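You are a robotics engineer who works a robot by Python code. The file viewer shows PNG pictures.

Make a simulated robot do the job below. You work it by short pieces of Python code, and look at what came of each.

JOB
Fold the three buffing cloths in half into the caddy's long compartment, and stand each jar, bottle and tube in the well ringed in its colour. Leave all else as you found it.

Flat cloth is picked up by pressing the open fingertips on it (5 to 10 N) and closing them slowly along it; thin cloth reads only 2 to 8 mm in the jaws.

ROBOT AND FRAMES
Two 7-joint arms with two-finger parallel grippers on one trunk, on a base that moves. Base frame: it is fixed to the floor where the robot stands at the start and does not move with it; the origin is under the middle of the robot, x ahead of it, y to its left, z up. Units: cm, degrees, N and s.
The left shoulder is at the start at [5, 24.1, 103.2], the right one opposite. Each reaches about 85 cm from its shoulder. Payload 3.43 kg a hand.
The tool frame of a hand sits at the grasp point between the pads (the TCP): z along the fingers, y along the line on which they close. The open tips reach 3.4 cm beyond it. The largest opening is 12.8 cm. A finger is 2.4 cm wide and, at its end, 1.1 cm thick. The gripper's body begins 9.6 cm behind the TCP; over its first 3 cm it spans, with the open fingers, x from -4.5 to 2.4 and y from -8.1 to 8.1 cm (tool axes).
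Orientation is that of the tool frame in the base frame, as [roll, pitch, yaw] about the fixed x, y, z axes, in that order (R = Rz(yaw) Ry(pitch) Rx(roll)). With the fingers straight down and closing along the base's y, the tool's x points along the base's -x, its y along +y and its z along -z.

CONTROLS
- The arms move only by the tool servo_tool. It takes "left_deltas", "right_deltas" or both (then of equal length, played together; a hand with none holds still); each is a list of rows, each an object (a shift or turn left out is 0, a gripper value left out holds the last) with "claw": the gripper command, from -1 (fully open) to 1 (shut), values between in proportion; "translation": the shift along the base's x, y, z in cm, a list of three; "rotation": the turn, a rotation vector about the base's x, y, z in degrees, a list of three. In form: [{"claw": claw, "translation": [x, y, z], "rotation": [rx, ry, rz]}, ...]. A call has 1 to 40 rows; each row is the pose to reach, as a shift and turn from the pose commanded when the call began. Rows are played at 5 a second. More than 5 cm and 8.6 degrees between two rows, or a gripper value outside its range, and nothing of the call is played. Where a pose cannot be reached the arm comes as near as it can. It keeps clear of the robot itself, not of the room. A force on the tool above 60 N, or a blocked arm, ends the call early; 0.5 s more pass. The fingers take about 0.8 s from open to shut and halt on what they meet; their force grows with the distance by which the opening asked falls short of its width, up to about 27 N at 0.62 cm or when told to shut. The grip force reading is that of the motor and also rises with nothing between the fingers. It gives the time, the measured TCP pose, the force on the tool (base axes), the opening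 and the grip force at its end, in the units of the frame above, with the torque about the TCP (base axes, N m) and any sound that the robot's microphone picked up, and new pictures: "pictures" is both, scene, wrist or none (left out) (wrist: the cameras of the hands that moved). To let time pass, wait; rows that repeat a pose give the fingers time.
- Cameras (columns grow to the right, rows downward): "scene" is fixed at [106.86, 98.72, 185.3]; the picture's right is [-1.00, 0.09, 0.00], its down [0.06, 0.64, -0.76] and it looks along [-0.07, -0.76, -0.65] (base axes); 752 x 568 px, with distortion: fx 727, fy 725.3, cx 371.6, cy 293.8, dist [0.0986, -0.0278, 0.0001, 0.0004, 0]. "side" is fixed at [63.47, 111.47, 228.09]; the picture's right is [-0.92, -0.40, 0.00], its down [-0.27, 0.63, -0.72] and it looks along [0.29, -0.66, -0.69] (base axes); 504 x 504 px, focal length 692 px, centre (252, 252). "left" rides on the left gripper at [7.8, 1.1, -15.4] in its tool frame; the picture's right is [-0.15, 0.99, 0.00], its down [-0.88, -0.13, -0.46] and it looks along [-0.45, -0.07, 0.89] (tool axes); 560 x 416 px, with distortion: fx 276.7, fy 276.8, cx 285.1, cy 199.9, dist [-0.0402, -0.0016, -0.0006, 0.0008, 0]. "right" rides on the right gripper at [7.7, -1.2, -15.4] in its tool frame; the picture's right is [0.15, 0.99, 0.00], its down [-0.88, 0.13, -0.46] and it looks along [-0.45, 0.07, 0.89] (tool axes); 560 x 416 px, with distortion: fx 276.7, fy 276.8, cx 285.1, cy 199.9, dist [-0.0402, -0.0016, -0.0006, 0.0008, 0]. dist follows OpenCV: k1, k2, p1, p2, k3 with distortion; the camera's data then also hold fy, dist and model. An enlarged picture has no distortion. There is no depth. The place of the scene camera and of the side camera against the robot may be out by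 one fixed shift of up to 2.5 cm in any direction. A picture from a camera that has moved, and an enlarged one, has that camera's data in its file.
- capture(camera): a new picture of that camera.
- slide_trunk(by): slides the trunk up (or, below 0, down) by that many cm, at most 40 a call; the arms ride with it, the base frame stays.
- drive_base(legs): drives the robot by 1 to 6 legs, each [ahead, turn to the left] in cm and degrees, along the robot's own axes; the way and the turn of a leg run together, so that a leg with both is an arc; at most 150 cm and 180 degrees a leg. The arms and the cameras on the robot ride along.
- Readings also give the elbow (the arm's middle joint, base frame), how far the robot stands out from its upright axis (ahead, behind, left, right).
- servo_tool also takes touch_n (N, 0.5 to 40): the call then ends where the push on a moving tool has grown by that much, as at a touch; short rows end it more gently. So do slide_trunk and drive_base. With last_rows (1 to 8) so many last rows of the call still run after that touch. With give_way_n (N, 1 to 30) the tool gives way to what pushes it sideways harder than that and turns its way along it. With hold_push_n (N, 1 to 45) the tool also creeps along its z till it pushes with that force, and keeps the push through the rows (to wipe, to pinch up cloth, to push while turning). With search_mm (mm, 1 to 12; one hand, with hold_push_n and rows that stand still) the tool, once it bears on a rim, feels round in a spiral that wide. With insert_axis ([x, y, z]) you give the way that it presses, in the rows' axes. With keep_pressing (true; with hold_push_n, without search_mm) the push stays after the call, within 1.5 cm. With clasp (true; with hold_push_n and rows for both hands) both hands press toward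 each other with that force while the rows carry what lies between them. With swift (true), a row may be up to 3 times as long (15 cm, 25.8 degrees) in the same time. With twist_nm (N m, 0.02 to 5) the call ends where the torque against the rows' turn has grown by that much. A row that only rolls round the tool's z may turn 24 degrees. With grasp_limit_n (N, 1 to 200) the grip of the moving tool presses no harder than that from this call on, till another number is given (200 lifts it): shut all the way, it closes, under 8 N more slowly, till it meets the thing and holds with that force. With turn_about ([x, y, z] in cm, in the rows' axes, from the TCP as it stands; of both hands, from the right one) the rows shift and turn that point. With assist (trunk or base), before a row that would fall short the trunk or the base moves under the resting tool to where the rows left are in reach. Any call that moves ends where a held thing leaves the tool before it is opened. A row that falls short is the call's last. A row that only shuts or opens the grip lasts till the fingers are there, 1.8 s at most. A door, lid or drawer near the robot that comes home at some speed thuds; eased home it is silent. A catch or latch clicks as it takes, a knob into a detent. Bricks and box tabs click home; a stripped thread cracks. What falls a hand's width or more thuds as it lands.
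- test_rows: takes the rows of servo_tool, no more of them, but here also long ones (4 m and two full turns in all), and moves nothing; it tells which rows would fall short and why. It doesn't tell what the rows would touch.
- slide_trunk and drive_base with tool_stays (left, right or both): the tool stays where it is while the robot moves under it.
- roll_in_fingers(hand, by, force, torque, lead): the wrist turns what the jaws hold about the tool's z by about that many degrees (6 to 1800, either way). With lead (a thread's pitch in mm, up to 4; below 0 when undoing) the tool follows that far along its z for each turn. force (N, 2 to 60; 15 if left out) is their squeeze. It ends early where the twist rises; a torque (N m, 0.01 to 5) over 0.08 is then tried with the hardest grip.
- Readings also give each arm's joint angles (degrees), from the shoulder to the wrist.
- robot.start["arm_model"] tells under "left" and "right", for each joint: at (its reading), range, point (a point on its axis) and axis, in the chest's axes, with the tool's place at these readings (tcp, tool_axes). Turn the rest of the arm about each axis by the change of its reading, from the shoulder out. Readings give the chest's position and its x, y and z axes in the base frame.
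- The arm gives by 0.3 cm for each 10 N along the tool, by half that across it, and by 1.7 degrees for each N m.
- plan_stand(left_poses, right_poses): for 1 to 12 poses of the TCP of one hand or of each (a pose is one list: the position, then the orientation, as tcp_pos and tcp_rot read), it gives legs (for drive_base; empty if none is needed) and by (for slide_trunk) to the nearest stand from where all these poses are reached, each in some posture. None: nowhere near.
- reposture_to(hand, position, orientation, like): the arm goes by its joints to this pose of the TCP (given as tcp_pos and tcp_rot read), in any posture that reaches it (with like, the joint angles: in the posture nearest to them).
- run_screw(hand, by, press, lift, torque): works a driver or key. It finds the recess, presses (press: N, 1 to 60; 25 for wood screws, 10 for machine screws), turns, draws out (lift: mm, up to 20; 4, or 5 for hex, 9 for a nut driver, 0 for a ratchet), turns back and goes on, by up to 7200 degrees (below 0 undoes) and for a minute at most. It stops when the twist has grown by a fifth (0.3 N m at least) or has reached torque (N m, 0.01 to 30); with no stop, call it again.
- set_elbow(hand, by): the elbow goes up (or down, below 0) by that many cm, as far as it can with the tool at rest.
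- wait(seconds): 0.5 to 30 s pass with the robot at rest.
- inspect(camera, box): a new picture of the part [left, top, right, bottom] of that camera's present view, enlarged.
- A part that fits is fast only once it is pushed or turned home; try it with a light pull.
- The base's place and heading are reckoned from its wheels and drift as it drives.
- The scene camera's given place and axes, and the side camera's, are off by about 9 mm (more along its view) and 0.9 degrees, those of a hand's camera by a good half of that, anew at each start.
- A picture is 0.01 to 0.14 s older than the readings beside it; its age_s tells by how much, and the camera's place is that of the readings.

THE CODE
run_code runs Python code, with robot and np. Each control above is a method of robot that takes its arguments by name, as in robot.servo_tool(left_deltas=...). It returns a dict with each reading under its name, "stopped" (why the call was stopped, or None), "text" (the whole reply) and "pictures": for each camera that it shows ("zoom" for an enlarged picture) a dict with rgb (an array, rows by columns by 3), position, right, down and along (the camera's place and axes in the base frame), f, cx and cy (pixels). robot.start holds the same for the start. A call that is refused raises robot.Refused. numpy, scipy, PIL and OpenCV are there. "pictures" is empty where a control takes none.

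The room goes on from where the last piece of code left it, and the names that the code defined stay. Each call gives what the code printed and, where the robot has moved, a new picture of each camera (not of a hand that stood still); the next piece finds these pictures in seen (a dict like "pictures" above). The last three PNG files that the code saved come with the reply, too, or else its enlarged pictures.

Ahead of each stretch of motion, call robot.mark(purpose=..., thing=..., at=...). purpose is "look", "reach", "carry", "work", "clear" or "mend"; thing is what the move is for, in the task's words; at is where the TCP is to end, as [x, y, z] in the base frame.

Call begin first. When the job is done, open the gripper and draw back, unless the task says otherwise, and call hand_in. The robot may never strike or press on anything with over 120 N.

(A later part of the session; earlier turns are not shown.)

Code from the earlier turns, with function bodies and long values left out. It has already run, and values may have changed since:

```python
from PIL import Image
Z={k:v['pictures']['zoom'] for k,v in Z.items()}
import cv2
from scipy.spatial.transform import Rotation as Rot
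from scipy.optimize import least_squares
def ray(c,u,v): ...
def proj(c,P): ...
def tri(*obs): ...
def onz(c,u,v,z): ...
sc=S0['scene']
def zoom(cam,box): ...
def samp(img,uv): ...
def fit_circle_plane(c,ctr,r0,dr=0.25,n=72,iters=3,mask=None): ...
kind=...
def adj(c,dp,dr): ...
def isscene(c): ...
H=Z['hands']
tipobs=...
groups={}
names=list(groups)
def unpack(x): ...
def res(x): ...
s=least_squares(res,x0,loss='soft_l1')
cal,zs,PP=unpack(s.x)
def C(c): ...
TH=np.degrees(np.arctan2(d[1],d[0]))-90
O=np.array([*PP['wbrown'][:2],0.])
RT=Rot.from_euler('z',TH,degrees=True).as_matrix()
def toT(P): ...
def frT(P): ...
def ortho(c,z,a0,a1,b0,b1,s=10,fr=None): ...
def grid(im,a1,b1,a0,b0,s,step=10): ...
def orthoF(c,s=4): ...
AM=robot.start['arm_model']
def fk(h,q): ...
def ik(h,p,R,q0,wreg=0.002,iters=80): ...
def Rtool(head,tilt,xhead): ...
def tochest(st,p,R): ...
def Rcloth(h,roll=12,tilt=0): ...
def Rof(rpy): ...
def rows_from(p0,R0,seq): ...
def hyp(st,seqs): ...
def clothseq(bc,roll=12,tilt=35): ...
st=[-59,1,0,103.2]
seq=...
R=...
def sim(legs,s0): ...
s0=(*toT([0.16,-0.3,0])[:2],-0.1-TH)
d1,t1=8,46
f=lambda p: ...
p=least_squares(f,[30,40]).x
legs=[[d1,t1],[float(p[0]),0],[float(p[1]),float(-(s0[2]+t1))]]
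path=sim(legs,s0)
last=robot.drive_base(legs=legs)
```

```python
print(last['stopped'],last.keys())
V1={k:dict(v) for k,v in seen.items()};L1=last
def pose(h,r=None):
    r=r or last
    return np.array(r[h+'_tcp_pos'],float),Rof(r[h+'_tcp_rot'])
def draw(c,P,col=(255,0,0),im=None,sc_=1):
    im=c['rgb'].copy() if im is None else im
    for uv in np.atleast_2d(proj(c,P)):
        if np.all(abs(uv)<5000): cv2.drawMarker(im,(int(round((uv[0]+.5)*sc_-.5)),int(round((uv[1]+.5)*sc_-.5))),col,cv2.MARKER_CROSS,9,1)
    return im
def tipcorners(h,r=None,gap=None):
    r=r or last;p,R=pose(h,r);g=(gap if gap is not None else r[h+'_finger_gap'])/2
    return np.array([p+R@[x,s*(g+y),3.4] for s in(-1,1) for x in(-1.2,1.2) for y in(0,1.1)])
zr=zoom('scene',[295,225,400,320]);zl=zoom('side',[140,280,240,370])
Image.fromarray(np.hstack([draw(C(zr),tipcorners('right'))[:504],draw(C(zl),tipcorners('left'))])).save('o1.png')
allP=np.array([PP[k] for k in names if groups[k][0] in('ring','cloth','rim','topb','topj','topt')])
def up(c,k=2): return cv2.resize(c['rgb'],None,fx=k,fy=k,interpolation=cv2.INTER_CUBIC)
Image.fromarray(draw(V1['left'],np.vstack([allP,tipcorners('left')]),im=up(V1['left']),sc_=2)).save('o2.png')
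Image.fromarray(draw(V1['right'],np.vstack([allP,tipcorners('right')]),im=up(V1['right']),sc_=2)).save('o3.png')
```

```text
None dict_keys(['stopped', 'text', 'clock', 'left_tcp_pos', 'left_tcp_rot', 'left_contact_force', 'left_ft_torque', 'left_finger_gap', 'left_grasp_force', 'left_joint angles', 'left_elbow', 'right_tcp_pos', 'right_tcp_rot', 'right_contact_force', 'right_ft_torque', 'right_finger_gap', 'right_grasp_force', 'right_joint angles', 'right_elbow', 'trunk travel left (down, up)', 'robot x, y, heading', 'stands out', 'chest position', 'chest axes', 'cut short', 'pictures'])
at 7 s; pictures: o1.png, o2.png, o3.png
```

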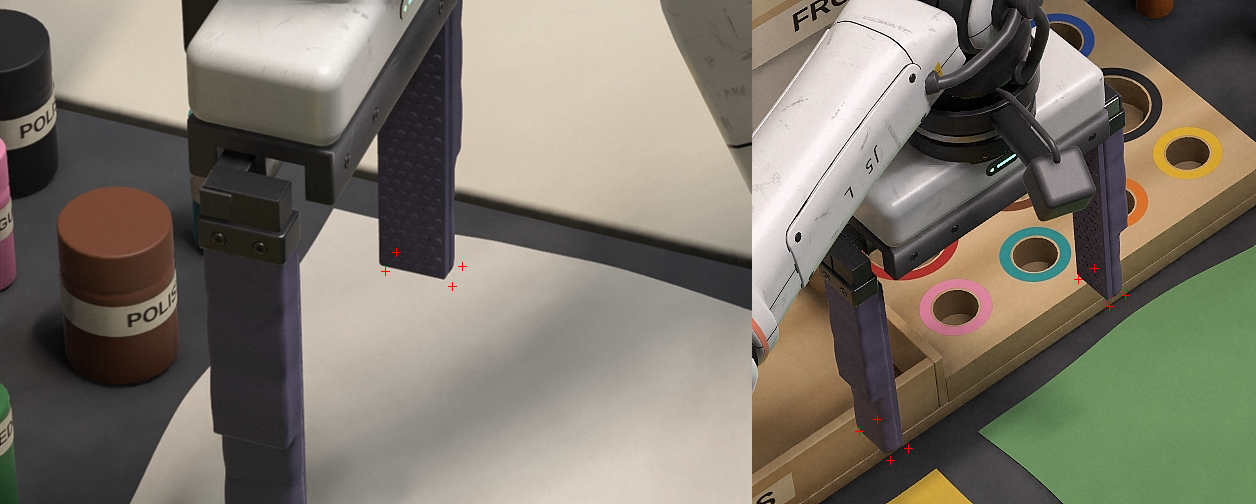

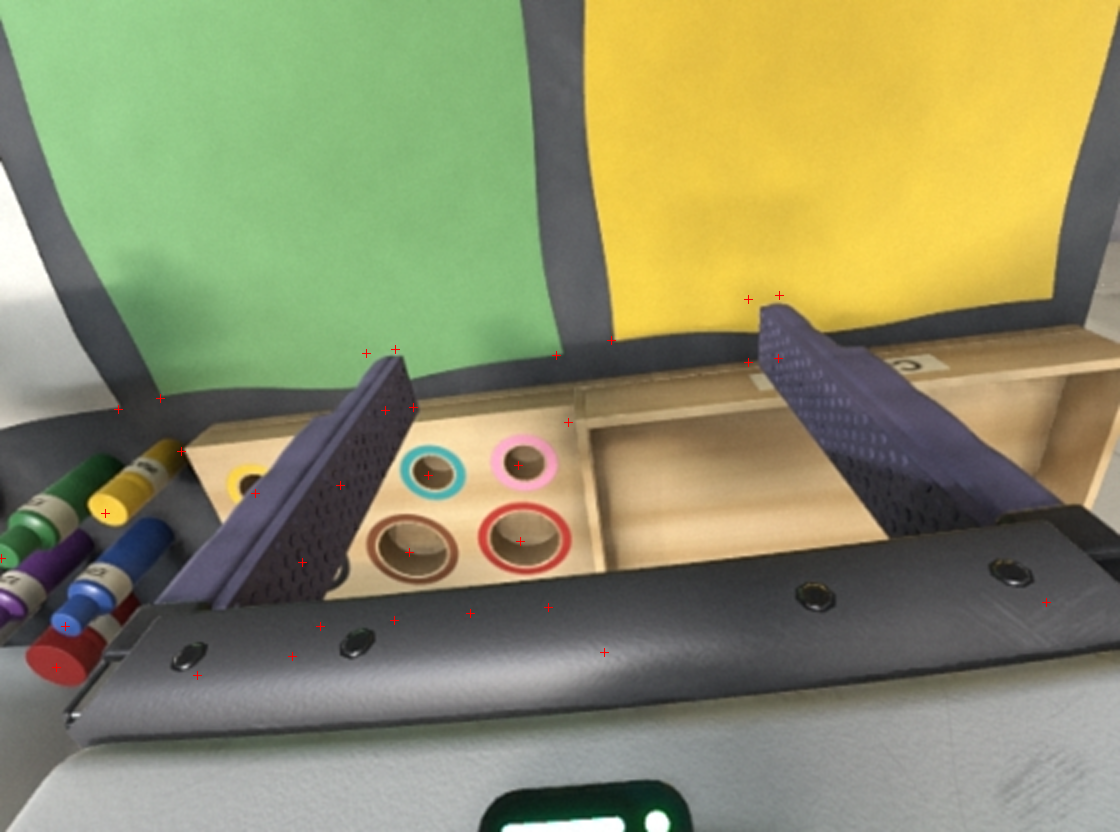

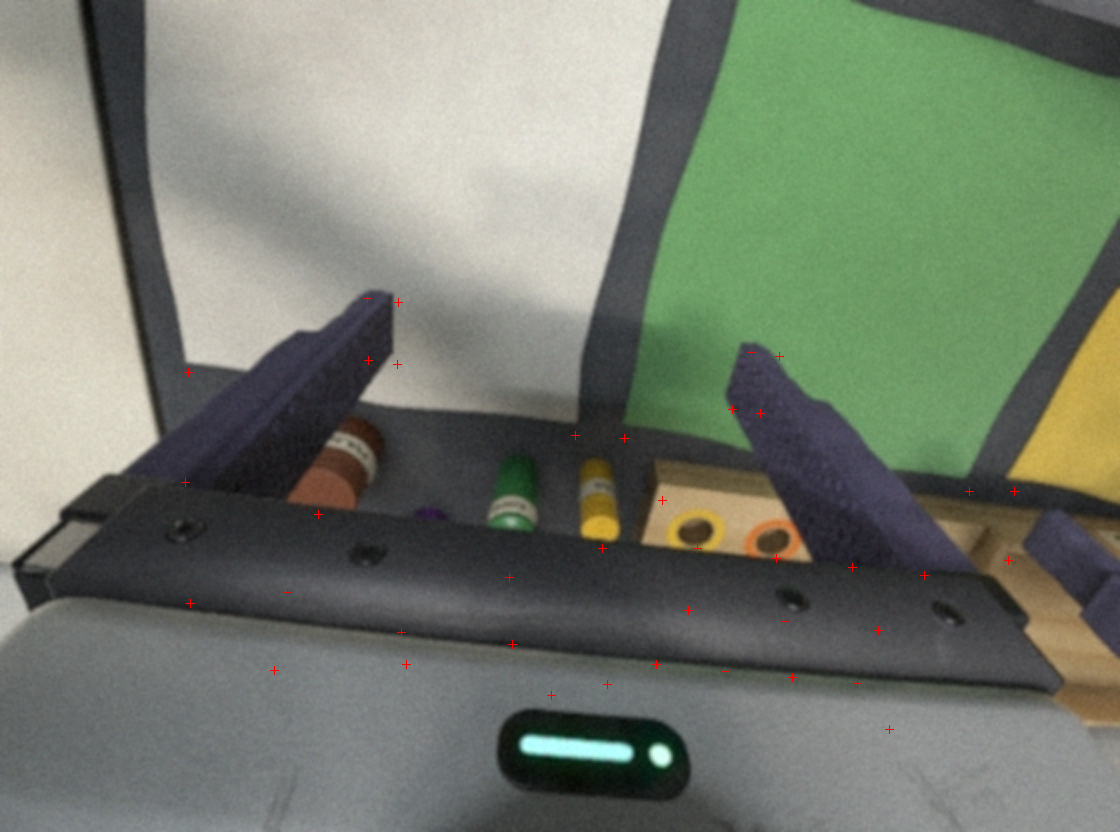

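```python
def handobs(h,c,r):
    d=dict(c);d['hand']=h;d['tp'],d['tR']=pose(h,r);return d
HL=handobs('left',V1['left'],L1);HR=handobs('right',V1['right'],L1)
h2=lambda u,v:((u+.5)/2-.5,(v+.5)/2-.5)
def addobs(name,c,uv,s,g=None):
    if name not in G: G[name]=[g,[]]
    G[name][1].append((c,np.array(uv,float),s))
G={}
for k,(g,o) in groups.items():
    for c,u,v in o: addobs(k,c,(u,v),3 if k in('leg','shelf1','caddyC','tbrown') else 0.4 if (k[0]=='w' and g=='ring') else 1.0,g)
for k,uv in {'green1':(162,395),'green4':(563,354),'yel1':(615,339),'white4':(120,406),'blockD':(182,449),'tyellow':(109,510),'tblue':(69,622),'tred':(56,661)}.items(): addobs(k,HL,h2(*uv),1.0)
for k,uv in {'white1':(186,364),'white4':(577,421),'green1':(625,425),'green4':(969,477),'yel1':(1006,480),'wyellow':(696,532),'worange':(774,541),'tyellow':(600,529)}.items(): addobs(k,HR,h2(*uv),1.0)
addobs('yel4',HL,h2(1053,298),1,'cloth');addobs('yel4',Z['sleft'],(206,326),1.2)
addobs('yel3',Z['sleft'],(338,488),1.2,'cloth')
RO={'b':2.24,'j':2.94,'t':1.94}
for k,uv in {'teal':(433,472),'pink':(523,461),'brown':(413,548),'red':(525,538)}.items():
    ct,r,e=fit_circle_plane(HL,onz(HL,*h2(*uv),83.14),RO[kind[k]],dr=0.25);print(k,ct,r,e);addobs('w'+k,HL,proj(HL,ct),0.4)
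# tool-fixed points: (camera, hand, pose, tool xyz, uv, sigma, drifted?)
TO=[]
for Pt,uv in tipobs: TO.append((H,np.array(Pt),np.array(uv,float),2.5,False))
def addtool(c,h,r,xyz,uv,s):
    p,R=pose(h,r);TO.append((c,p+R@np.array(xyz),np.array(uv,float),s,True))
for xyz,uv in (([1.2,-6.4,3.4],(403,355)),([-1.2,-6.4,3.4],(419,408)),([1.2,6.4,3.4],(760,306)),([-1.2,6.4,3.4],(758,362))): addtool(HL,'left',L1,xyz,h2(*uv),1.5)
for xyz,uv in (([1.2,-6.4,3.4],(394,292)),([-1.2,-6.4,3.4],(393,350)),([1.2,6.4,3.4],(742,343)),([-1.2,6.4,3.4],(725,397))): addtool(HR,'right',L1,xyz,h2(*uv),1.5)
addtool(zr,'right',L1,[1.2,-6.4,3.4],(446,279),2);addtool(zr,'right',L1,[-1.2,-6.4,3.4],(379,265),2)
addtool(zl,'left',L1,[1.2,6.4,3.4],(902-752,443),2.5);addtool(zl,'left',L1,[1.2,-6.4,3.4],(1108-752,300),2.5)
EC=O.copy()
def Emat(e): return Rot.from_rotvec(np.radians([e[3],e[4],e[2]])).as_matrix()
def o2w(P,e): return (np.array(P)-EC-[0,0,83])@Emat(e).T+EC+[0,0,83]+[e[0],e[1],e[5]]
def w2o(P,e): return (np.array(P)-EC-[0,0,83]-[e[0],e[1],e[5]])@Emat(e)+EC+[0,0,83]
def camW(c,X):
    if 'hand' in c:
        x=X[c['hand']];d=adj(c,c['tR']@x[:3],c['tR']@x[3:]);M=Emat(X['E'])
        d['position']=o2w(d['position'],X['E'])
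        for k in('right','down','along'): d[k]=M@d[k]
        return d
    return adj(c,*X['cal'][isscene(c)])
XP=dict(PP);XP['yel4']=onz(C(Z['sleft']),206,326,79.9);XP['yel3']=onz(C(Z['sleft']),338,488,79.9)
xc=np.concatenate([s.x[:15],np.zeros(18)])
ZP={}   # extra priors on group heights
def solve(verbose=True):
    global X,XP,xc,ZS
    nm=list(G);gs=sorted(set(G[k][0] for k in nm))
    def un(x):
        sh=x[12:15];X={'cal':{True:(x[0:3]+sh,x[3:6]),False:(x[6:9]+sh,x[9:12])},'left':x[15:21],'right':x[21:27],'E':x[27:33]}
        zs=dict(zip(gs,x[33:33+len(gs)]));zs['floor']=0;XY=x[33+len(gs):].reshape(-1,2)
        return X,zs,{k:np.array([*XY[i],zs[G[k][0]]]) for i,k in enumerate(nm)}
    bycam={}
    for k in nm:
        for c,uv,sg in G[k][1]: bycam.setdefault(id(c),[c,[],[]])[1].append((k,uv,sg))
    for c,P,uv,sg,dr in TO: bycam.setdefault(id(c),[c,[],[]])[2].append((P,uv,sg,dr))
    def rs(x,rep=False):
        X,zs,P=un(x);r=[x[0:3]/0.6,x[3:6]/0.55,x[6:9]/0.6,x[9:12]/0.55,x[12:15]/1.2,x[15:18]/0.35,x[18:21]/0.35,x[21:24]/0.35,x[24:27]/0.35,x[27:33]/np.array([2,2,2,0.08,0.08,0.15])]
        for g,(z,sg) in ZP.items(): r.append([(zs[g]-z)/sg])
        for c,lo,to in bycam.values():
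            cw=camW(c,X)
            Pts=[P[k] for k,_,_ in lo]+[o2w(p,X['E']) if dr else p for p,_,_,dr in to]
            uv=np.array([o[1] for o in lo]+[o[1] for o in to]);sg=np.array([o[2] for o in lo]+[o[2] for o in to])
            e=(np.atleast_2d(proj(cw,Pts))-uv);r.append((e/sg[:,None]).ravel())
            if rep and ('hand' in c or to): print(c.get('hand','fixed'),[(n,list(np.round(v,1).astype(float).tolist())) for n,v in zip([o[0] for o in lo]+['tool']*len(to),e)])
        return np.concatenate(r)
    x0=np.concatenate([xc,[np.mean([XP[k][2] for k in nm if G[k][0]==g]) for g in gs],np.array([XP[k][:2] for k in nm]).ravel()])
    so=least_squares(rs,x0,loss='soft_l1',max_nfev=15);xc=so.x[:33];X,ZS,XP=un(so.x)
    if verbose: rs(so.x,True)
    print(X,{k:round(float(v),2) for k,v in ZS.items()})
solve()
def setframe():
    global O,RT,TH
    d=XP['wpurple']-XP['wblue']+XP['wpink']-XP['wyellow'];TH=np.degrees(np.arctan2(d[1],d[0]))-90
    O=np.array([*XP['wbrown'][:2],0.]);RT=Rot.from_euler('z',TH,degrees=True).as_matrix()
setframe()
def C(c): return camW(c,X)
def T2O(p): return w2o(frT(p),X['E'])
def O2T(p): return toT(o2w(p,X['E']))
def R2O(R): return Emat(X['E']).T@RT@R
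def R2T(R): return RT.T@Emat(X['E'])@R
print('robot',O2T(last['chest position']),last['robot x, y, heading'][2]+X['E'][2]-TH)
for k in XP: print(k,toT(XP[k]),end='; ')
```

```text
teal [126.66   5.58  83.14] 1.9193410445178216 0.015869439924056872
pink [128.9   10.52  83.14] 1.9111043454247045 0.024550295647317255
brown [130.68   0.72  83.14] 2.9297342406610256 0.017987400508163054
red [133.68   7.34  83.14] 2.9224706208422337 0.018378121803299896
left [('wbrown', [0.1, -0.2]), ('wred', [0.0, 0.0]), ('wteal', [-0.1, 0.1]), ('wpink', [-0.1, 0.1]), ('tred', [0.6, 1.4]), ('tblue', [-0.9, 0.6]), ('tyellow', [-0.4, -0.3]), ('white4', [0.1, -0.6]), ('green1', [0.4, -0.2]), ('green4', [-0.0, -1.0]), ('yel1', [0.2, 0.5]), ('blockD', [1.0, -0.7]), ('yel4', [-0.2, -0.2]), ('tool', [-0.7, -0.9]), ('tool', [0.1, 1.4]), ('tool', [-0.7, -1.0]), ('tool', [0.0, 2.4])]
right [('wyellow', [-0.1, 0.6]), ('worange', [-0.3, 0.9]), ('tyellow', [0.0, 1.3]), ('white1', [0.4, -0.8]), ('white4', [-0.6, 0.4]), ('green1', [-0.4, -0.4]), ('green4', [-0.7, 0.0]), ('yel1', [1.2, -0.9]), ('tool', [0.1, -0.4]), ('tool', [0.6, 1.4]), ('tool', [0.4, -1.6]), ('tool', [0.1, -0.1])]
fixed [('tool', [-0.0, 0.4]), ('tool', [-0.3, 0.5]), ('tool', [0.2, -0.6]), ('tool', [1.3, -0.2])]
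fixed [('tool', [-0.3, 0.6]), ('tool', [-0.3, -0.5])]
fixed [('tool', [3.2, -0.7]), ('tool', [-1.8, 0.9])]
{'cal': {True: (array([ 0.76, -0.09, -0.71]), array([0.92, 0.56, 0.37])), False: (array([ 0.77, -0.21, -1.21]), array([ 0.03, -0.08, -0.15]))}, 'left': array([ 0.11, -0.29,  0.24,  0.08,  0.04, -0.14]), 'right': array([-0.1 ,  0.19, -0.38, -0.19, -0.44,  0.1 ]), 'E': array([ 0.13, -0.16, -0.01, -0.01, -0.  ,  0.03])} {'cloth': 79.96, 'floor': 0.0, 'rim': 84.61, 'ring': 83.07, 'shelf': 121.8, 'switch': 119.94, 'tablecorner': 79.62, 'topb': 88.37, 'topj': 86.06, 'topt': 86.02, 'wtable_far': 78.12}
robot [-58.34   4.11 103.24] 1.0314021117790446
wblue [ 5.91 -8.1  83.07]; wgreen [ 5.91 -2.69 83.07]; wwhite [ 5.91  2.72 83.07]; wpurple [ 5.91  8.12 83.07]; wblack [-0.   -7.21 83.07]; wbrown [ 0.    0.   83.07]; wred [-0.    7.22 83.07]; wyellow [-5.62 -8.11 83.07]; worange [-5.61 -2.7  83.07]; wteal [-5.62  2.71 83.07]; wpink [-5.62  8.1  83.07]; torange [  6.49 -15.95  86.02]; tred [  4.89 -26.07  86.06]; twhite [  3.92 -33.73  88.37]; tblack [  1.72 -39.89  86.06]; tpink [ -0.45 -33.57  86.02]; tteal [ -8.02 -38.65  86.02]; tbrown [ -7.08 -31.32  86.06]; tpurple [ -1.08 -25.92  88.37]; tblue [ -1.2  -19.37  88.37]; tgreen [ -6.51 -20.13  88.37]; tyellow [ -7.27 -15.    86.02]; white1 [-11.27 -41.82  79.96]; white2 [-36.28 -41.54  79.96]; white3 [-35.93 -16.47  79.96]; white4 [-10.98 -17.    79.96]; green1 [-11.3  -13.86  79.96]; green2 [-36.39 -13.16  79.96]; green3 [-35.84  11.33  79.96]; green4 [-10.91  11.07  79.96]; yel1 [-11.27  14.15  79.96]; yel2 [-36.4   14.86  79.96]; caddyA [ 8.67 40.94 84.61]; caddyB [ 9.02 11.51 84.61]; caddyC [-8.97 11.45 84.61]; blockD [ -9.08 -11.39  83.07]; blockE [  8.78 -11.3   83.07]; shelf1 [-10.77  -0.66 121.8 ]; shelf2 [-10.94 -43.84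 121.8 ]; shelf3 [  9.04 -43.92 121.8 ]; shelf4 [  9.09  -1.42 121.8 ]; tablecorner [-37.67 -43.88  79.62]; wtable_far [   9.57 -148.     78.12]; switch [  8.33  19.36 119.94]; leg [-35.93 -39.79   0.  ]; yel4 [-10.78  39.18  79.96]; yel3 [-36.17  39.68  79.96];
at 7 s; pictures: none, as the robot has not moved
```

```python
def outline(c,bc,col):
    s_=10;a0,a1,b0,b1=-40,-7,bc-15,bc+15
    im=ortho(C(c),80.0,a0,a1,b0,b1,s_).astype(float)
    ref=np.median(im[120:200,110:190].reshape(-1,3),0)
    m=(np.linalg.norm(im-ref,axis=-1)<0.5*np.linalg.norm(ref-[68,68,72])).astype(np.uint8)
    n,lab=cv2.connectedComponents(cv2.morphologyEx(m,cv2.MORPH_OPEN,np.ones((5,5))));m=lab==lab[165,150]
    out=[]
    for b in (10.5,7,3.5,0,-3.5,-7,-10.5):
        j=int((b1-(bc+b))*s_);ii=np.where(m[:,j])[0];out.append((a1-ii[0]/s_,a1-ii[-1]/s_))
    out=np.array(out);jj=np.where(m[int((a1+23.4)*s_)])[0]
    print(col,'far',out[:,0],'near',out[:,1],'mid',out.mean(1),out.mean().round(2),'b edges',round(b1-jj[0]/s_,2),round(b1-jj[-1]/s_,2))
for bc,col in((26.8,'yellow'),(-1.2,'green'),(-29.2,'white')):
    outline(Z['s3'],bc,col)
    if col!='yellow': outline(sc,bc,col)
def tippose(h,r=None):
    p,R=pose(h,r);R=R2T(R);return O2T(p)+3.4*R[:,2],R
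def claw(g): return float(np.clip(1-2*g/12.8,-1,1))
CL={'left':-1.,'right':-1.}
def plan(wps,v=3.6,w=6.5,sm=2.5,dur=None,start=None):
    """wps: {hand:[(tip,R,claw or None),...]} in table axes -> smooth rows"""
    hs=list(wps);n=len(wps[hs[0]]);W={}
    for h in hs:
        t,R=tippose(h);W[h]=[(t,R,CL[h])]
        for tp,Rr,c in wps[h]: W[h].append((np.array(tp,float),W[h][-1][1] if Rr is None else Rr,W[h][-1][2] if c is None else c))
    T=[0]
    for i in range(n):
        d=max(max(np.linalg.norm((W[h][i+1][0]-3.4*W[h][i+1][1][:,2])-(W[h][i][0]-3.4*W[h][i][1][:,2]))/v,np.degrees(Rot.from_matrix(W[h][i+1][1]@W[h][i][1].T).magnitude())/w) for h in hs)
        if dur and dur[i]: d=max(d,dur[i])
        T.append(T[-1]+max(d,0.05))
    N=int(np.ceil(T[-1]+sm-1e-6));T=np.array(T)*(N-sm)/T[-1]
    from scipy.spatial.transform import Slerp
    kw={};tr={}
    for h in hs:
        P=np.array([x[0] for x in W[h]]);sl=Slerp(T,Rot.from_matrix([x[1] for x in W[h]]));cs=[x[2] for x in W[h]]
        p0,R0=pose(h);rows=[];tr[h]=[]
        for k in range(1,N+1):
            ts=np.clip(k-np.linspace(0,sm,15),0,T[-1])
            tp=np.array([np.interp(ts,T,P[:,j]).mean() for j in range(3)]);R=sl(ts).mean().as_matrix();c=float(np.interp(ts,T,cs).mean())
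            row=rows_from(p0,R0,[(T2O(tp-3.4*R[:,2]),R2O(R))])[0];row['claw']=float(np.clip(c,-1,1));rows.append(row);tr[h].append((tp,R,c))
        kw[h+'_deltas']=rows
    return kw,tr
def brief(r):
    print('t',r['clock'],'stopped',r['stopped'],{k:r[k] for k in r if k not in robot.start and k!='pictures'})
    for h in('left','right'):
        t,R=tippose(h,r);print(' ',h,'tip',t,'z',R[:,2],'gap',r[h+'_finger_gap'],'grip',r[h+'_grasp_force'],'F',R2T(np.array(r[h+'_contact_force'])),'elbow',O2T(r[h+'_elbow']),r[h+'_joint angles'])
    print('  chest',O2T(r['chest position']),r['robot x, y, heading'])
def play(kw,**o):
    global last
    last=robot.servo_tool(**kw,**o)
    for h in('left','right'):
        if h+'_deltas' in kw and 'claw' in kw[h+'_deltas'][-1]: CL[h]=kw[h+'_deltas'][-1]['claw']
    brief(last);return last
def mark(purpose,thing,tip,R): robot.mark(purpose=purpose,thing=thing,at=[round(float(x),1) for x in T2O(np.array(tip,float)-3.4*R[:,2])])
brief(last)
RL,RR=Rcloth('left',8),Rcloth('right',8)
kw,tr=plan({'left':[([-23.4,37.2,89],RL,claw(5)),([-23.4,37.2,81.6],RL,None)],'right':[([-23.4,15.9,89],RR,claw(5)),([-23.4,15.9,81.6],RR,None)]})
print(len(kw['left_deltas']),robot.test_rows(**kw)['text'])
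```

```text
yellow far [-10.8 -10.8 -10.4 -10.3 -10.6 -11.1 -11.3] near [-35.7 -35.4 -35.5 -35.6 -35.6 -35.8 -36.3] mid [-23.25 -23.1  -22.95 -22.95 -23.1  -23.45 -23.8 ] -23.23 b edges 39.2 14.0
green far [-10.8 -10.8 -10.4 -10.3 -10.6 -11.1 -11.3] near [-35.6 -35.3 -35.4 -35.6 -35.6 -35.7 -36.2] mid [-23.2  -23.05 -22.9  -22.95 -23.1  -23.4  -23.75] -23.19 b edges 11.1 -14.3
green far [-10.8 -10.8 -10.4 -10.3 -10.6 -11.1 -11.2] near [-35.7 -35.3 -35.5 -35.6 -35.6 -35.7 -36.3] mid [-23.25 -23.05 -22.95 -22.95 -23.1  -23.4  -23.75] -23.21 b edges 11.1 -14.3
white far [-10.8 -10.7 -10.4 -10.2 -10.5 -11.  -11.3] near [-35.6 -35.3 -35.5 -35.6 -35.6 -35.7 -36.3] mid [-23.2  -23.   -22.95 -22.9  -23.05 -23.35 -23.8 ] -23.18 b edges -16.9 -42.3
white far [-10.8 -10.7 -10.4 -10.2 -10.5 -11.  -11.2] near [-35.7 -35.3 -35.5 -35.6 -35.6 -35.8 -36.2] mid [-23.25 -23.   -22.95 -22.9  -23.05 -23.4  -23.7 ] -23.18 b edges -16.9 -42.4
t 6.7 stopped None {'cut short': 'leg 3'}
  left tip [-15.05  12.43  91.22] z [ 0.  0. -1.] gap 12.8 grip 0.1 F [0.15 0.4  0.8 ] elbow [-26.69  39.67 113.22] [109.9, 24.3, -88.1, 94.3, -71.1, 98.5, -108.3]
  right tip [-20.94 -19.14  92.1 ] z [-0.  0. -1.] gap 12.8 grip 0.1 F [ 0.3   0.79 -1.4 ] elbow [-36.8  -44.22 113.93] [125.1, 55.8, -100.4, 115.9, -64.2, 98.4, -119.7]
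  chest [-58.34   4.11 103.24] [78.67, 28.27, -23.4]
19 every row is in reach
at 7 s; pictures: scene, side
```

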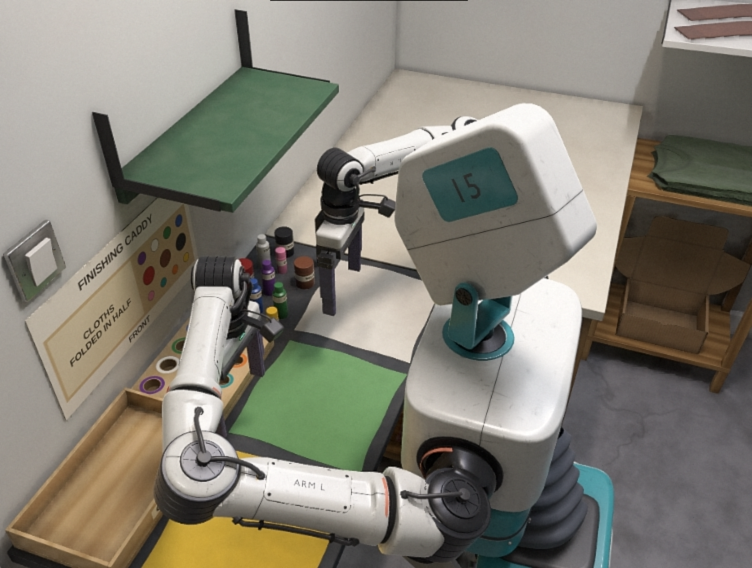

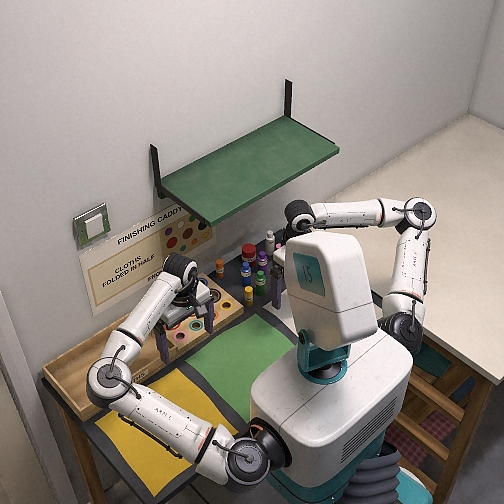

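```python
kw,tr=plan({'left':[([-23.1,37.1,88],RL,claw(5)),([-23.1,37.1,81.1],RL,None)],'right':[([-23.5,16.1,88],RR,claw(5)),([-23.5,16.1,81.1],RR,None)]})
mark('reach','yellow buffing cloth',[-23.1,37.1,80.1],RL)
play(kw)
```

```text
t 11.4 stopped None {"left joints allow a turn about the tool's z of": [120.0, -220.0], "right joints allow a turn about the tool's z of": [100.0, -170.0]}
  left tip [-23.1   37.15  81.11] z [-0.   -0.14 -0.99] gap 5.1 grip 0.0 F [0.26 1.11 1.3 ] elbow [-47.15  58.6  104.82] [104.5, 79.9, -96.6, 120.9, -77.7, 90.2, -49.5]
  right tip [-23.46  16.12  81.21] z [-0.    0.14 -0.99] gap 5.1 grip 0.0 F [-0.5  -0.12 -0.9 ] elbow [-26.59 -15.42 119.03] [122.2, -3.9, -112.1, 95.6, -56.7, 58.2, -3.4]
  chest [-58.43   4.12 103.24] [78.63, 28.31, -23.3]
at 11 s; pictures: scene, right, left, side
```

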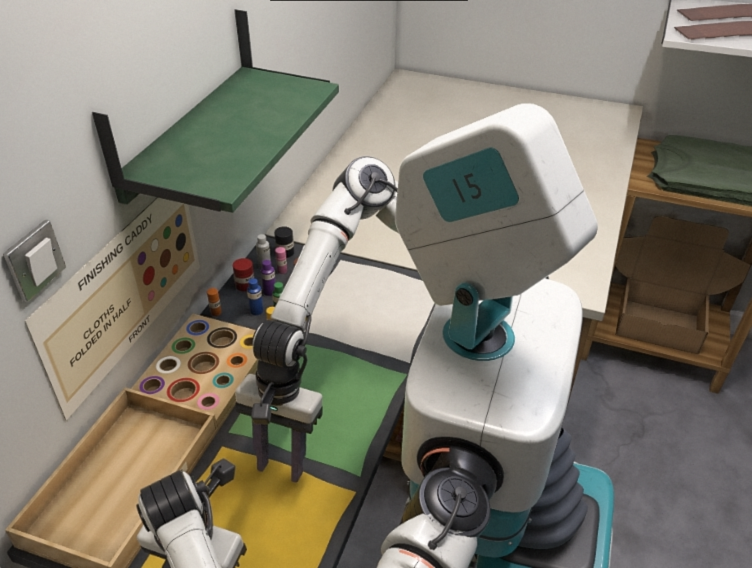

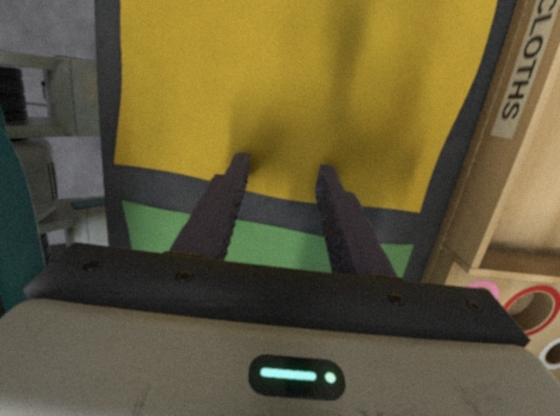

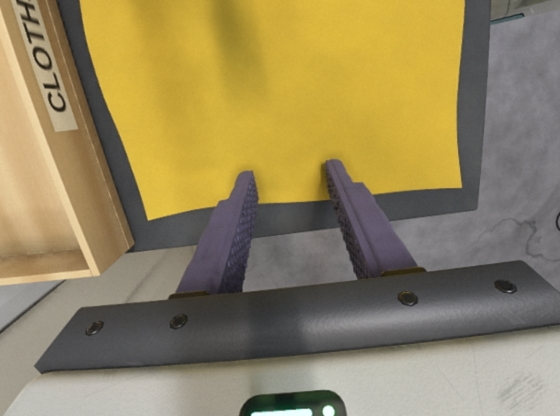

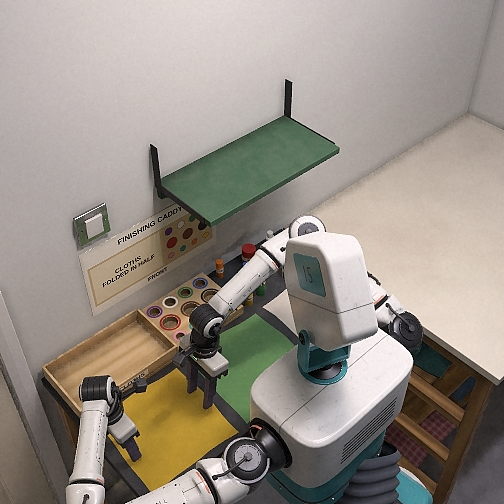

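```python
V2={k:dict(v) for k,v in seen.items()};L2=last
HL2=handobs('left',V2['left'],L2);HR2=handobs('right',V2['right'],L2)
for nm,c,uv in (('yel4',HL2,(147,221)),('yel3',HL2,(461,188)),('yel2',HR2,(114,164)),('yel1',HR2,(421,212)),('green3',HR2,(122,201)),('green4',HR2,(415,244))):
    print(nm,toT(onz(C(c),*uv,80.0)),toT(XP[nm]));addobs(nm,c,uv,1.0)
def chestT(r=None):
    r=r or last
    return O2T(r['chest position']),R2T(np.array(r['chest axes']).T)
def armpts(h,q,r=None):
    c,Rc=chestT(r);t,R,pts,axs=fk(h,q);return pts@Rc.T+c
print(armpts('right',last['right_joint angles'])[[1,3,5]])
def boxdist(P,lo,hi): return np.linalg.norm(np.maximum(0,np.maximum(np.array(lo)-P,P-np.array(hi))),axis=-1)
SHELF=([-11,-44,119.7],[9.5,-0.6,122])
def armclear(h,traj,q0=None):
    c,Rc=chestT();q=np.array(q0 if q0 is not None else last[h+'_joint angles']);out=[]
    for tp,R,_ in traj:
        q,e,pts=ik(h,Rc.T@(tp-3.4*R[:,2]-c),Rc.T@R,q);P=pts@Rc.T+c
        fa=P[3]+np.linspace(0,1,20)[:,None]*(P[5]-P[3])
        out.append((boxdist(fa,*SHELF).min(),P[3],e))
    return out
R1=Rcloth('right',8,35)
traj=[(np.array(t),R,0) for t,R in (([-23.4,16,88],RR),([-23.4,16,96],RR),([-15,15.7,97],Rcloth('right',8,20)),([-5,15.7,96.5],R1),([0,15.7,95.5],R1),([5,15.7,93.5],R1),([5,15.7,91],R1),([0,15.7,86],R1),([-4.3,15.7,83],R1))]
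for t,o in zip(traj,armclear('right',traj)): print(t[0],round(o[0],1),o[1],round(o[2],2))
```

```text
yel4 [-10.85  39.19  80.  ] [-10.78  39.18  79.96]
yel3 [-36.17  39.77  80.  ] [-36.17  39.68  79.96]
yel2 [-36.57  14.62  80.  ] [-36.4   14.86  79.96]
yel1 [-11.32  14.    80.  ] [-11.27  14.15  79.96]
green3 [-36.09  11.58  80.  ] [-35.84  11.33  79.96]
green4 [-10.9   10.98  80.  ] [-10.91  11.07  79.96]
[[-53.   -19.9  103.24]
 [-26.6  -15.48 119.01]
 [-23.48  12.31 107.93]]
[-23.4  16.   88. ] 14.5 [-28.03 -16.72 121.44] 0.01
[-23.4  16.   96. ] 14.9 [-29.85 -17.14 123.76] 0.02
[-15.   15.7  97. ] 16.0 [-31.72 -16.94 125.67] 0.0
[-5.  15.7 96.5] 13.3 [-31.1  -15.4  124.81] 0.02
[ 0.  15.7 95.5] 9.7 [-29.03 -14.41 122.22] 0.01
[ 5.  15.7 93.5] 7.2 [-27.05 -12.83 118.78] 0.0
[ 5.  15.7 91. ] 8.0 [-26.64 -12.8  118.06] 0.0
[ 0.  15.7 86. ] 11.9 [-27.42 -13.04 119.48] 0.0
[-4.3 15.7 83. ] 14.8 [-28.45 -12.14 120.62] 0.01
at 11 s; pictures: none, as the robot has not moved
```

```python
def pinch(g0=5.0,down=0.8,push=7,n=7):
    rows=[{'translation':[0,0,-down*0.6],'claw':claw(g0)}]+[{'translation':[0,0,-down],'claw':claw(g0)}]*5
    rows+=[{'translation':[0,0,-down],'claw':claw(g)} for g in np.linspace(g0,0,n+1)[1:]]+[{'translation':[0,0,-down],'claw':1.0}]
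    return play({'left_deltas':rows,'right_deltas':rows},hold_push_n=push)
mark('work','yellow buffing cloth',[-23.1,37.1,80.1],RL)
r=pinch();print(r['text'])
```

```text
t 21.6 stopped None {'left_mean force': [0.42, 0.03, 6.72], 'right_mean force': [1.55, -0.63, 7.23], "left joints allow a turn about the tool's z of": [120.0, -220.0], "right joints allow a turn about the tool's z of": [100.0, -170.0]}
  left tip [-23.13  37.05  80.36] z [ 0.   -0.13 -0.99] gap 0.24 grip 26.9 F [0.5  0.12 6.8 ] elbow [-47.15  58.6  104.72] [103.3, 79.9, -96.7, 121.5, -79.0, 89.1, -49.4]
  right tip [-23.3   16.25  80.35] z [ 0.01  0.14 -0.99] gap 0.57 grip 4.3 F [2.47 0.13 7.1 ] elbow [-26.4  -15.11 118.63] [121.4, -4.6, -112.8, 95.3, -57.9, 57.4, -2.8]
  chest [-58.48   4.1  103.24] [78.63, 28.3, -23.3]
clock: 21.6
left_tcp_pos: [124.83, 44.36, 83.71]
left_tcp_rot: [-179.8, -7.6, -114.6]
left_contact_force: [0.5, -0.1, 6.8]
left_mean force: [0.42, 0.03, 6.72]
left_ft_torque: [0.15, 0.03, 0.16]
left_finger_gap: 0.24
left_grasp_force: 26.9
left_joint angles: [103.3, 79.9, -96.7, 121.5, -79.0, 89.1, -49.4]
left_elbow: [111.7, 73.5, 104.7]
right_tcp_pos: [115.68, 24.65, 83.69]
right_tcp_rot: [179.6, -8.0, 65.7]
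right_contact_force: [2.3, -0.9, 7.1]
right_mean force: [1.55, -0.63, 7.23]
right_ft_torque: [-0.05, -0.26, -0.05]
right_finger_gap: 0.57
right_grasp_force: 4.3
right_joint angles: [121.4, -4.6, -112.8, 95.3, -57.9, 57.4, -2.8]
right_elbow: [100.1, -2.2, 118.6]
left joints allow a turn about the tool's z of: [120.0, -220.0]
right joints allow a turn about the tool's z of: [100.0, -170.0]
trunk travel left (down, up): [-20.3, 19.8]
robot x, y, heading: [78.63, 28.3, -23.3]
stands out: [42.0, 28.0, 61.0, 30.0]
chest position: [78.84, 28.56, 103.21]
chest axes: [[0.9177, -0.3972, 0.0006], [0.3972, 0.9177, 0.0005], [-0.0008, -0.0002, 1.0]]
at 22 s; pictures: scene, right, left, side
```

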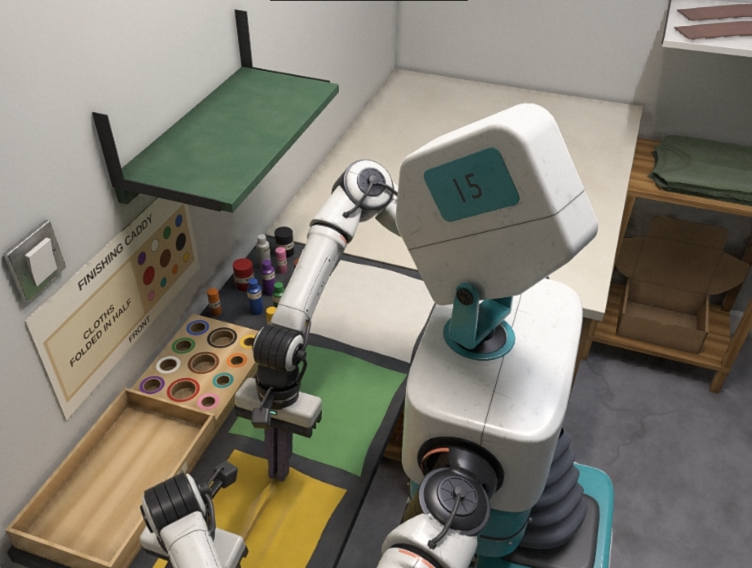

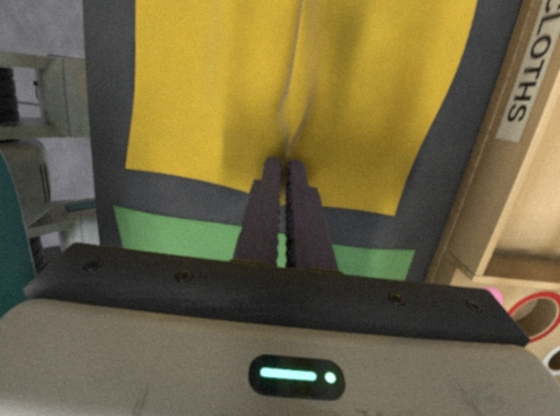

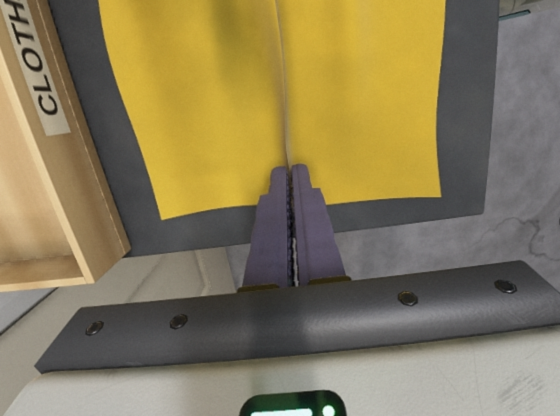

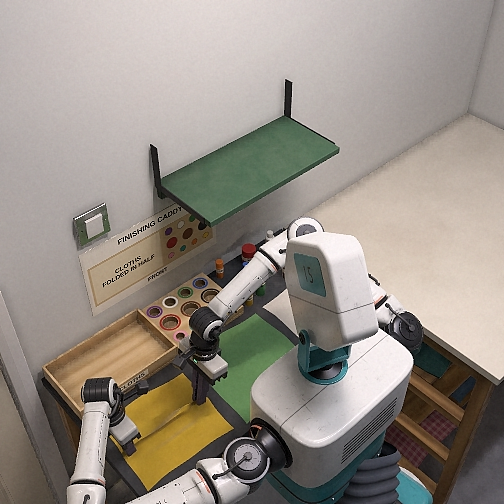

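```python
r=robot.capture(camera='right');print(r['text'])
a=zoom('right',[220,110,350,240]);b=zoom('left',[220,120,360,250]);c=zoom('scene',[215,430,345,540])
```

```text
taken
at 22 s; pictures: 079_zoom.png, 080_zoom.png, 081_zoom.png
```

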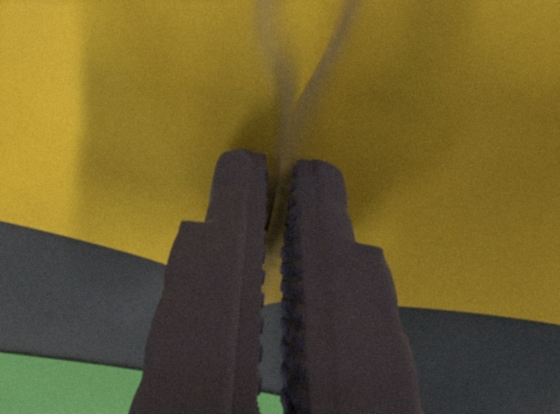

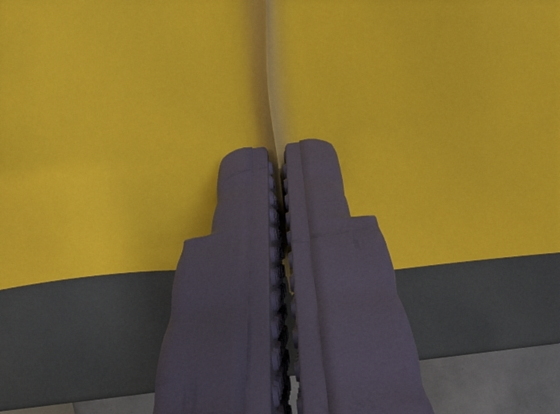

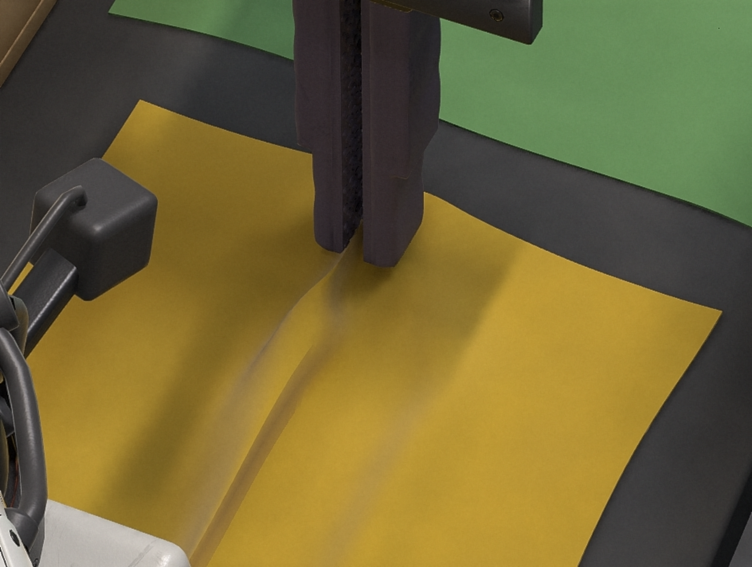

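```python
kw,tr=plan({'left':[([-23.1,37.05,80.4],RL,1),([-23.1,37.1,85],RL,1)],'right':[([-23.3,16.2,80.4],RR,1),([-23.4,16.15,85],RR,1)]},dur=[1,3],sm=2)
mark('work','yellow buffing cloth',[-23.1,37.1,96],RL)
play(kw)
```

```text
t 23.8 stopped None {"left joints allow a turn about the tool's z of": [120.0, -220.0], "right joints allow a turn about the tool's z of": [140.0, -170.0]}
  left tip [-23.17  37.16  84.69] z [-0.   -0.14 -0.99] gap 0.24 grip 26.6 F [ 0.6  -0.83 -1.  ] elbow [-46.89  58.51 105.42] [106.8, 79.1, -92.2, 119.4, -73.7, 95.5, -48.6]
  right tip [-23.66  16.12  84.57] z [-0.01  0.14 -0.99] gap 0.24 grip 27.0 F [-1.15  1.56 -0.5 ] elbow [-27.07 -16.3  120.03] [124.1, -2.2, -108.5, 94.5, -54.4, 62.7, -4.4]
  chest [-58.44   4.14 103.24] [78.63, 28.3, -23.3]
at 24 s; pictures: scene, right, left, side
```

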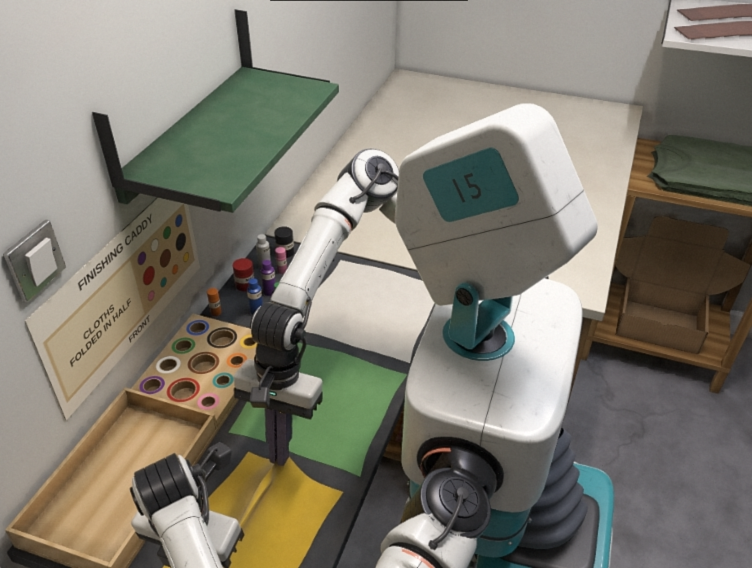

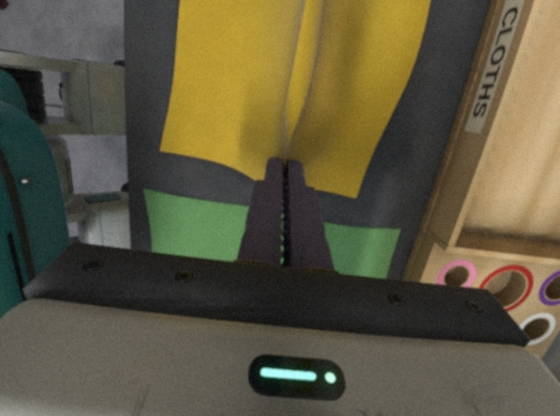

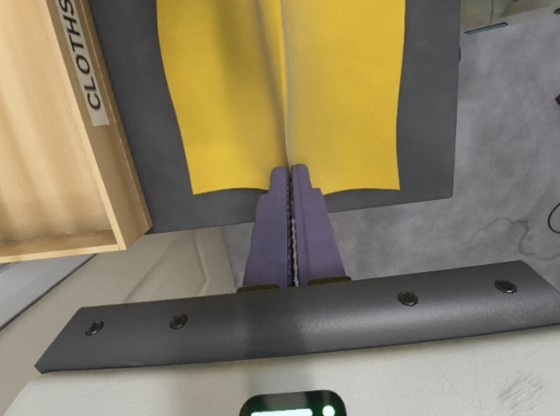

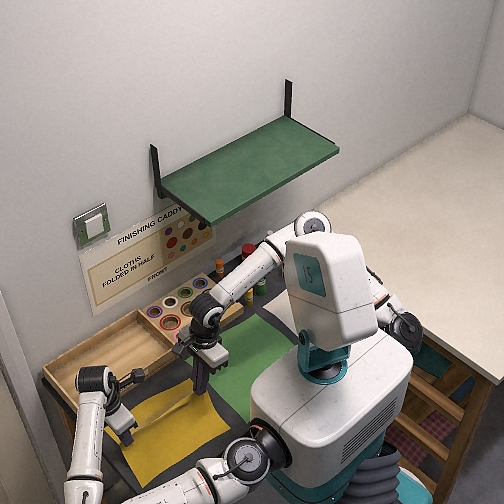

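```python
def both(a,bc,z,tilt,c=None,half=10.55,rl=8,rr=8,da=0.0):
    return {'left':([a+da,bc+half,z],Rcloth('left',rl,tilt),c),'right':([a-da,bc-half,z],Rcloth('right',rr,tilt),c)}
def seq(*bs): return {h:[b[h] for b in bs] for h in('left','right')}
kw,tr=plan(seq(both(-23.2,26.6,94,0,da=0.15),both(-17,26.4,98,12,da=0.15),both(-3,26.2,97.5,30,da=0.15)),v=2.6,sm=3)
print(len(kw['left_deltas']),robot.test_rows(**kw)['text'],min(o[0] for o in armclear('right',tr['right'])))
mark('carry','yellow buffing cloth',[-4.3,36.7,83],Rcloth('left',8,30))
play(kw)
```

```text
15 every row is in reach 10.393402730509854
t 27.3 stopped None {"left joints allow a turn about the tool's z of": [110.0, -230.0], "right joints allow a turn about the tool's z of": [190.0, -150.0]}
  left tip [-2.79 36.77 97.51] z [ 0.49 -0.14 -0.86] gap 0.24 grip 27.3 F [ 0.35 -2.7  -0.2 ] elbow [-39.71  55.28 109.42] [112.4, 62.9, -87.0, 97.1, -86.6, 82.3, -57.6]
  right tip [-3.1  15.68 97.51] z [ 0.49  0.13 -0.86] gap 0.24 grip 27.2 F [-0.89  1.24 -0.8 ] elbow [-29.44 -14.95 122.93] [131.2, -5.0, -112.2, 72.2, -68.8, 65.2, -18.2]
  chest [-58.44   4.14 103.21] [78.63, 28.31, -23.3]
at 27 s; pictures: scene, right, left, side
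```

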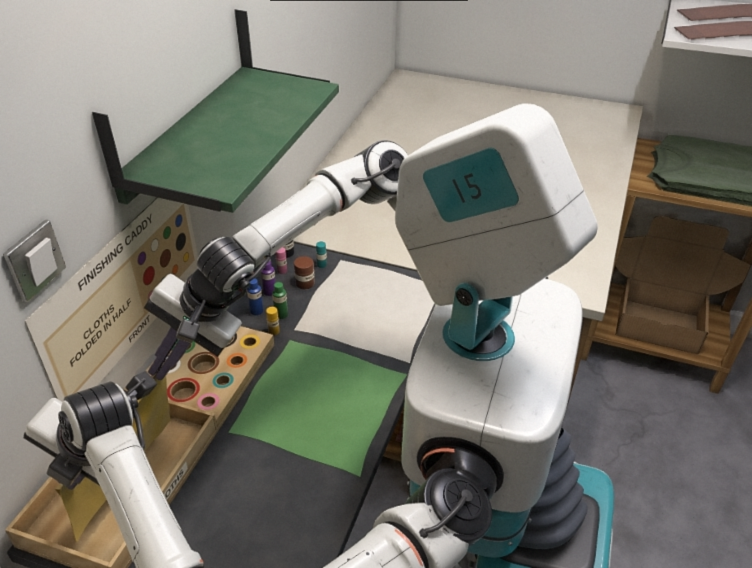

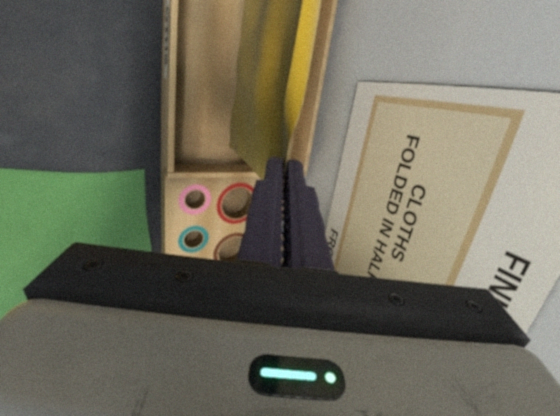

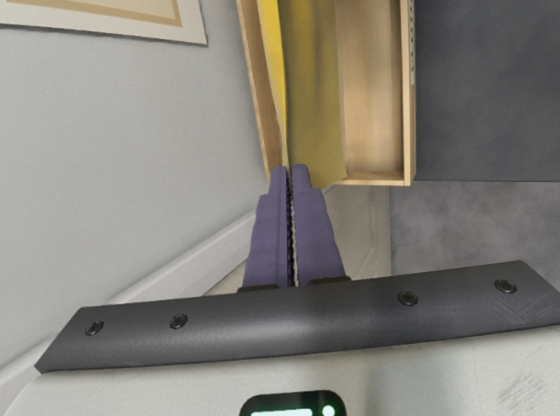

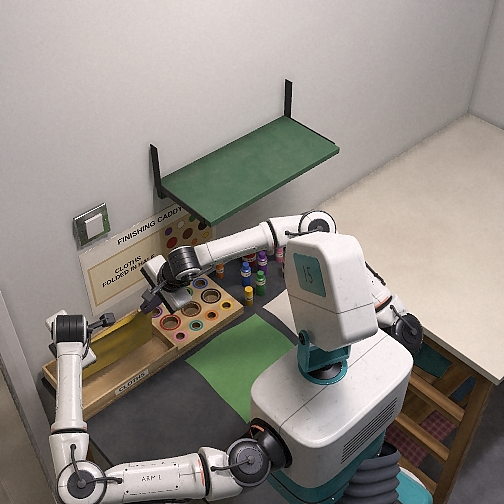

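```python
V3={k:dict(v) for k,v in seen.items()};L3=last
HL3=handobs('left',V3['left'],L3);HR3=handobs('right',V3['right'],L3)
a=zoom('side',[60,270,200,400]);b=zoom('scene',[10,370,210,560])
cL=handobs('left',zoom('left',[220,0,440,220]),L3)
```

```text
at 28 s; pictures: 087_zoom.png, 088_zoom.png, 089_zoom.png
```

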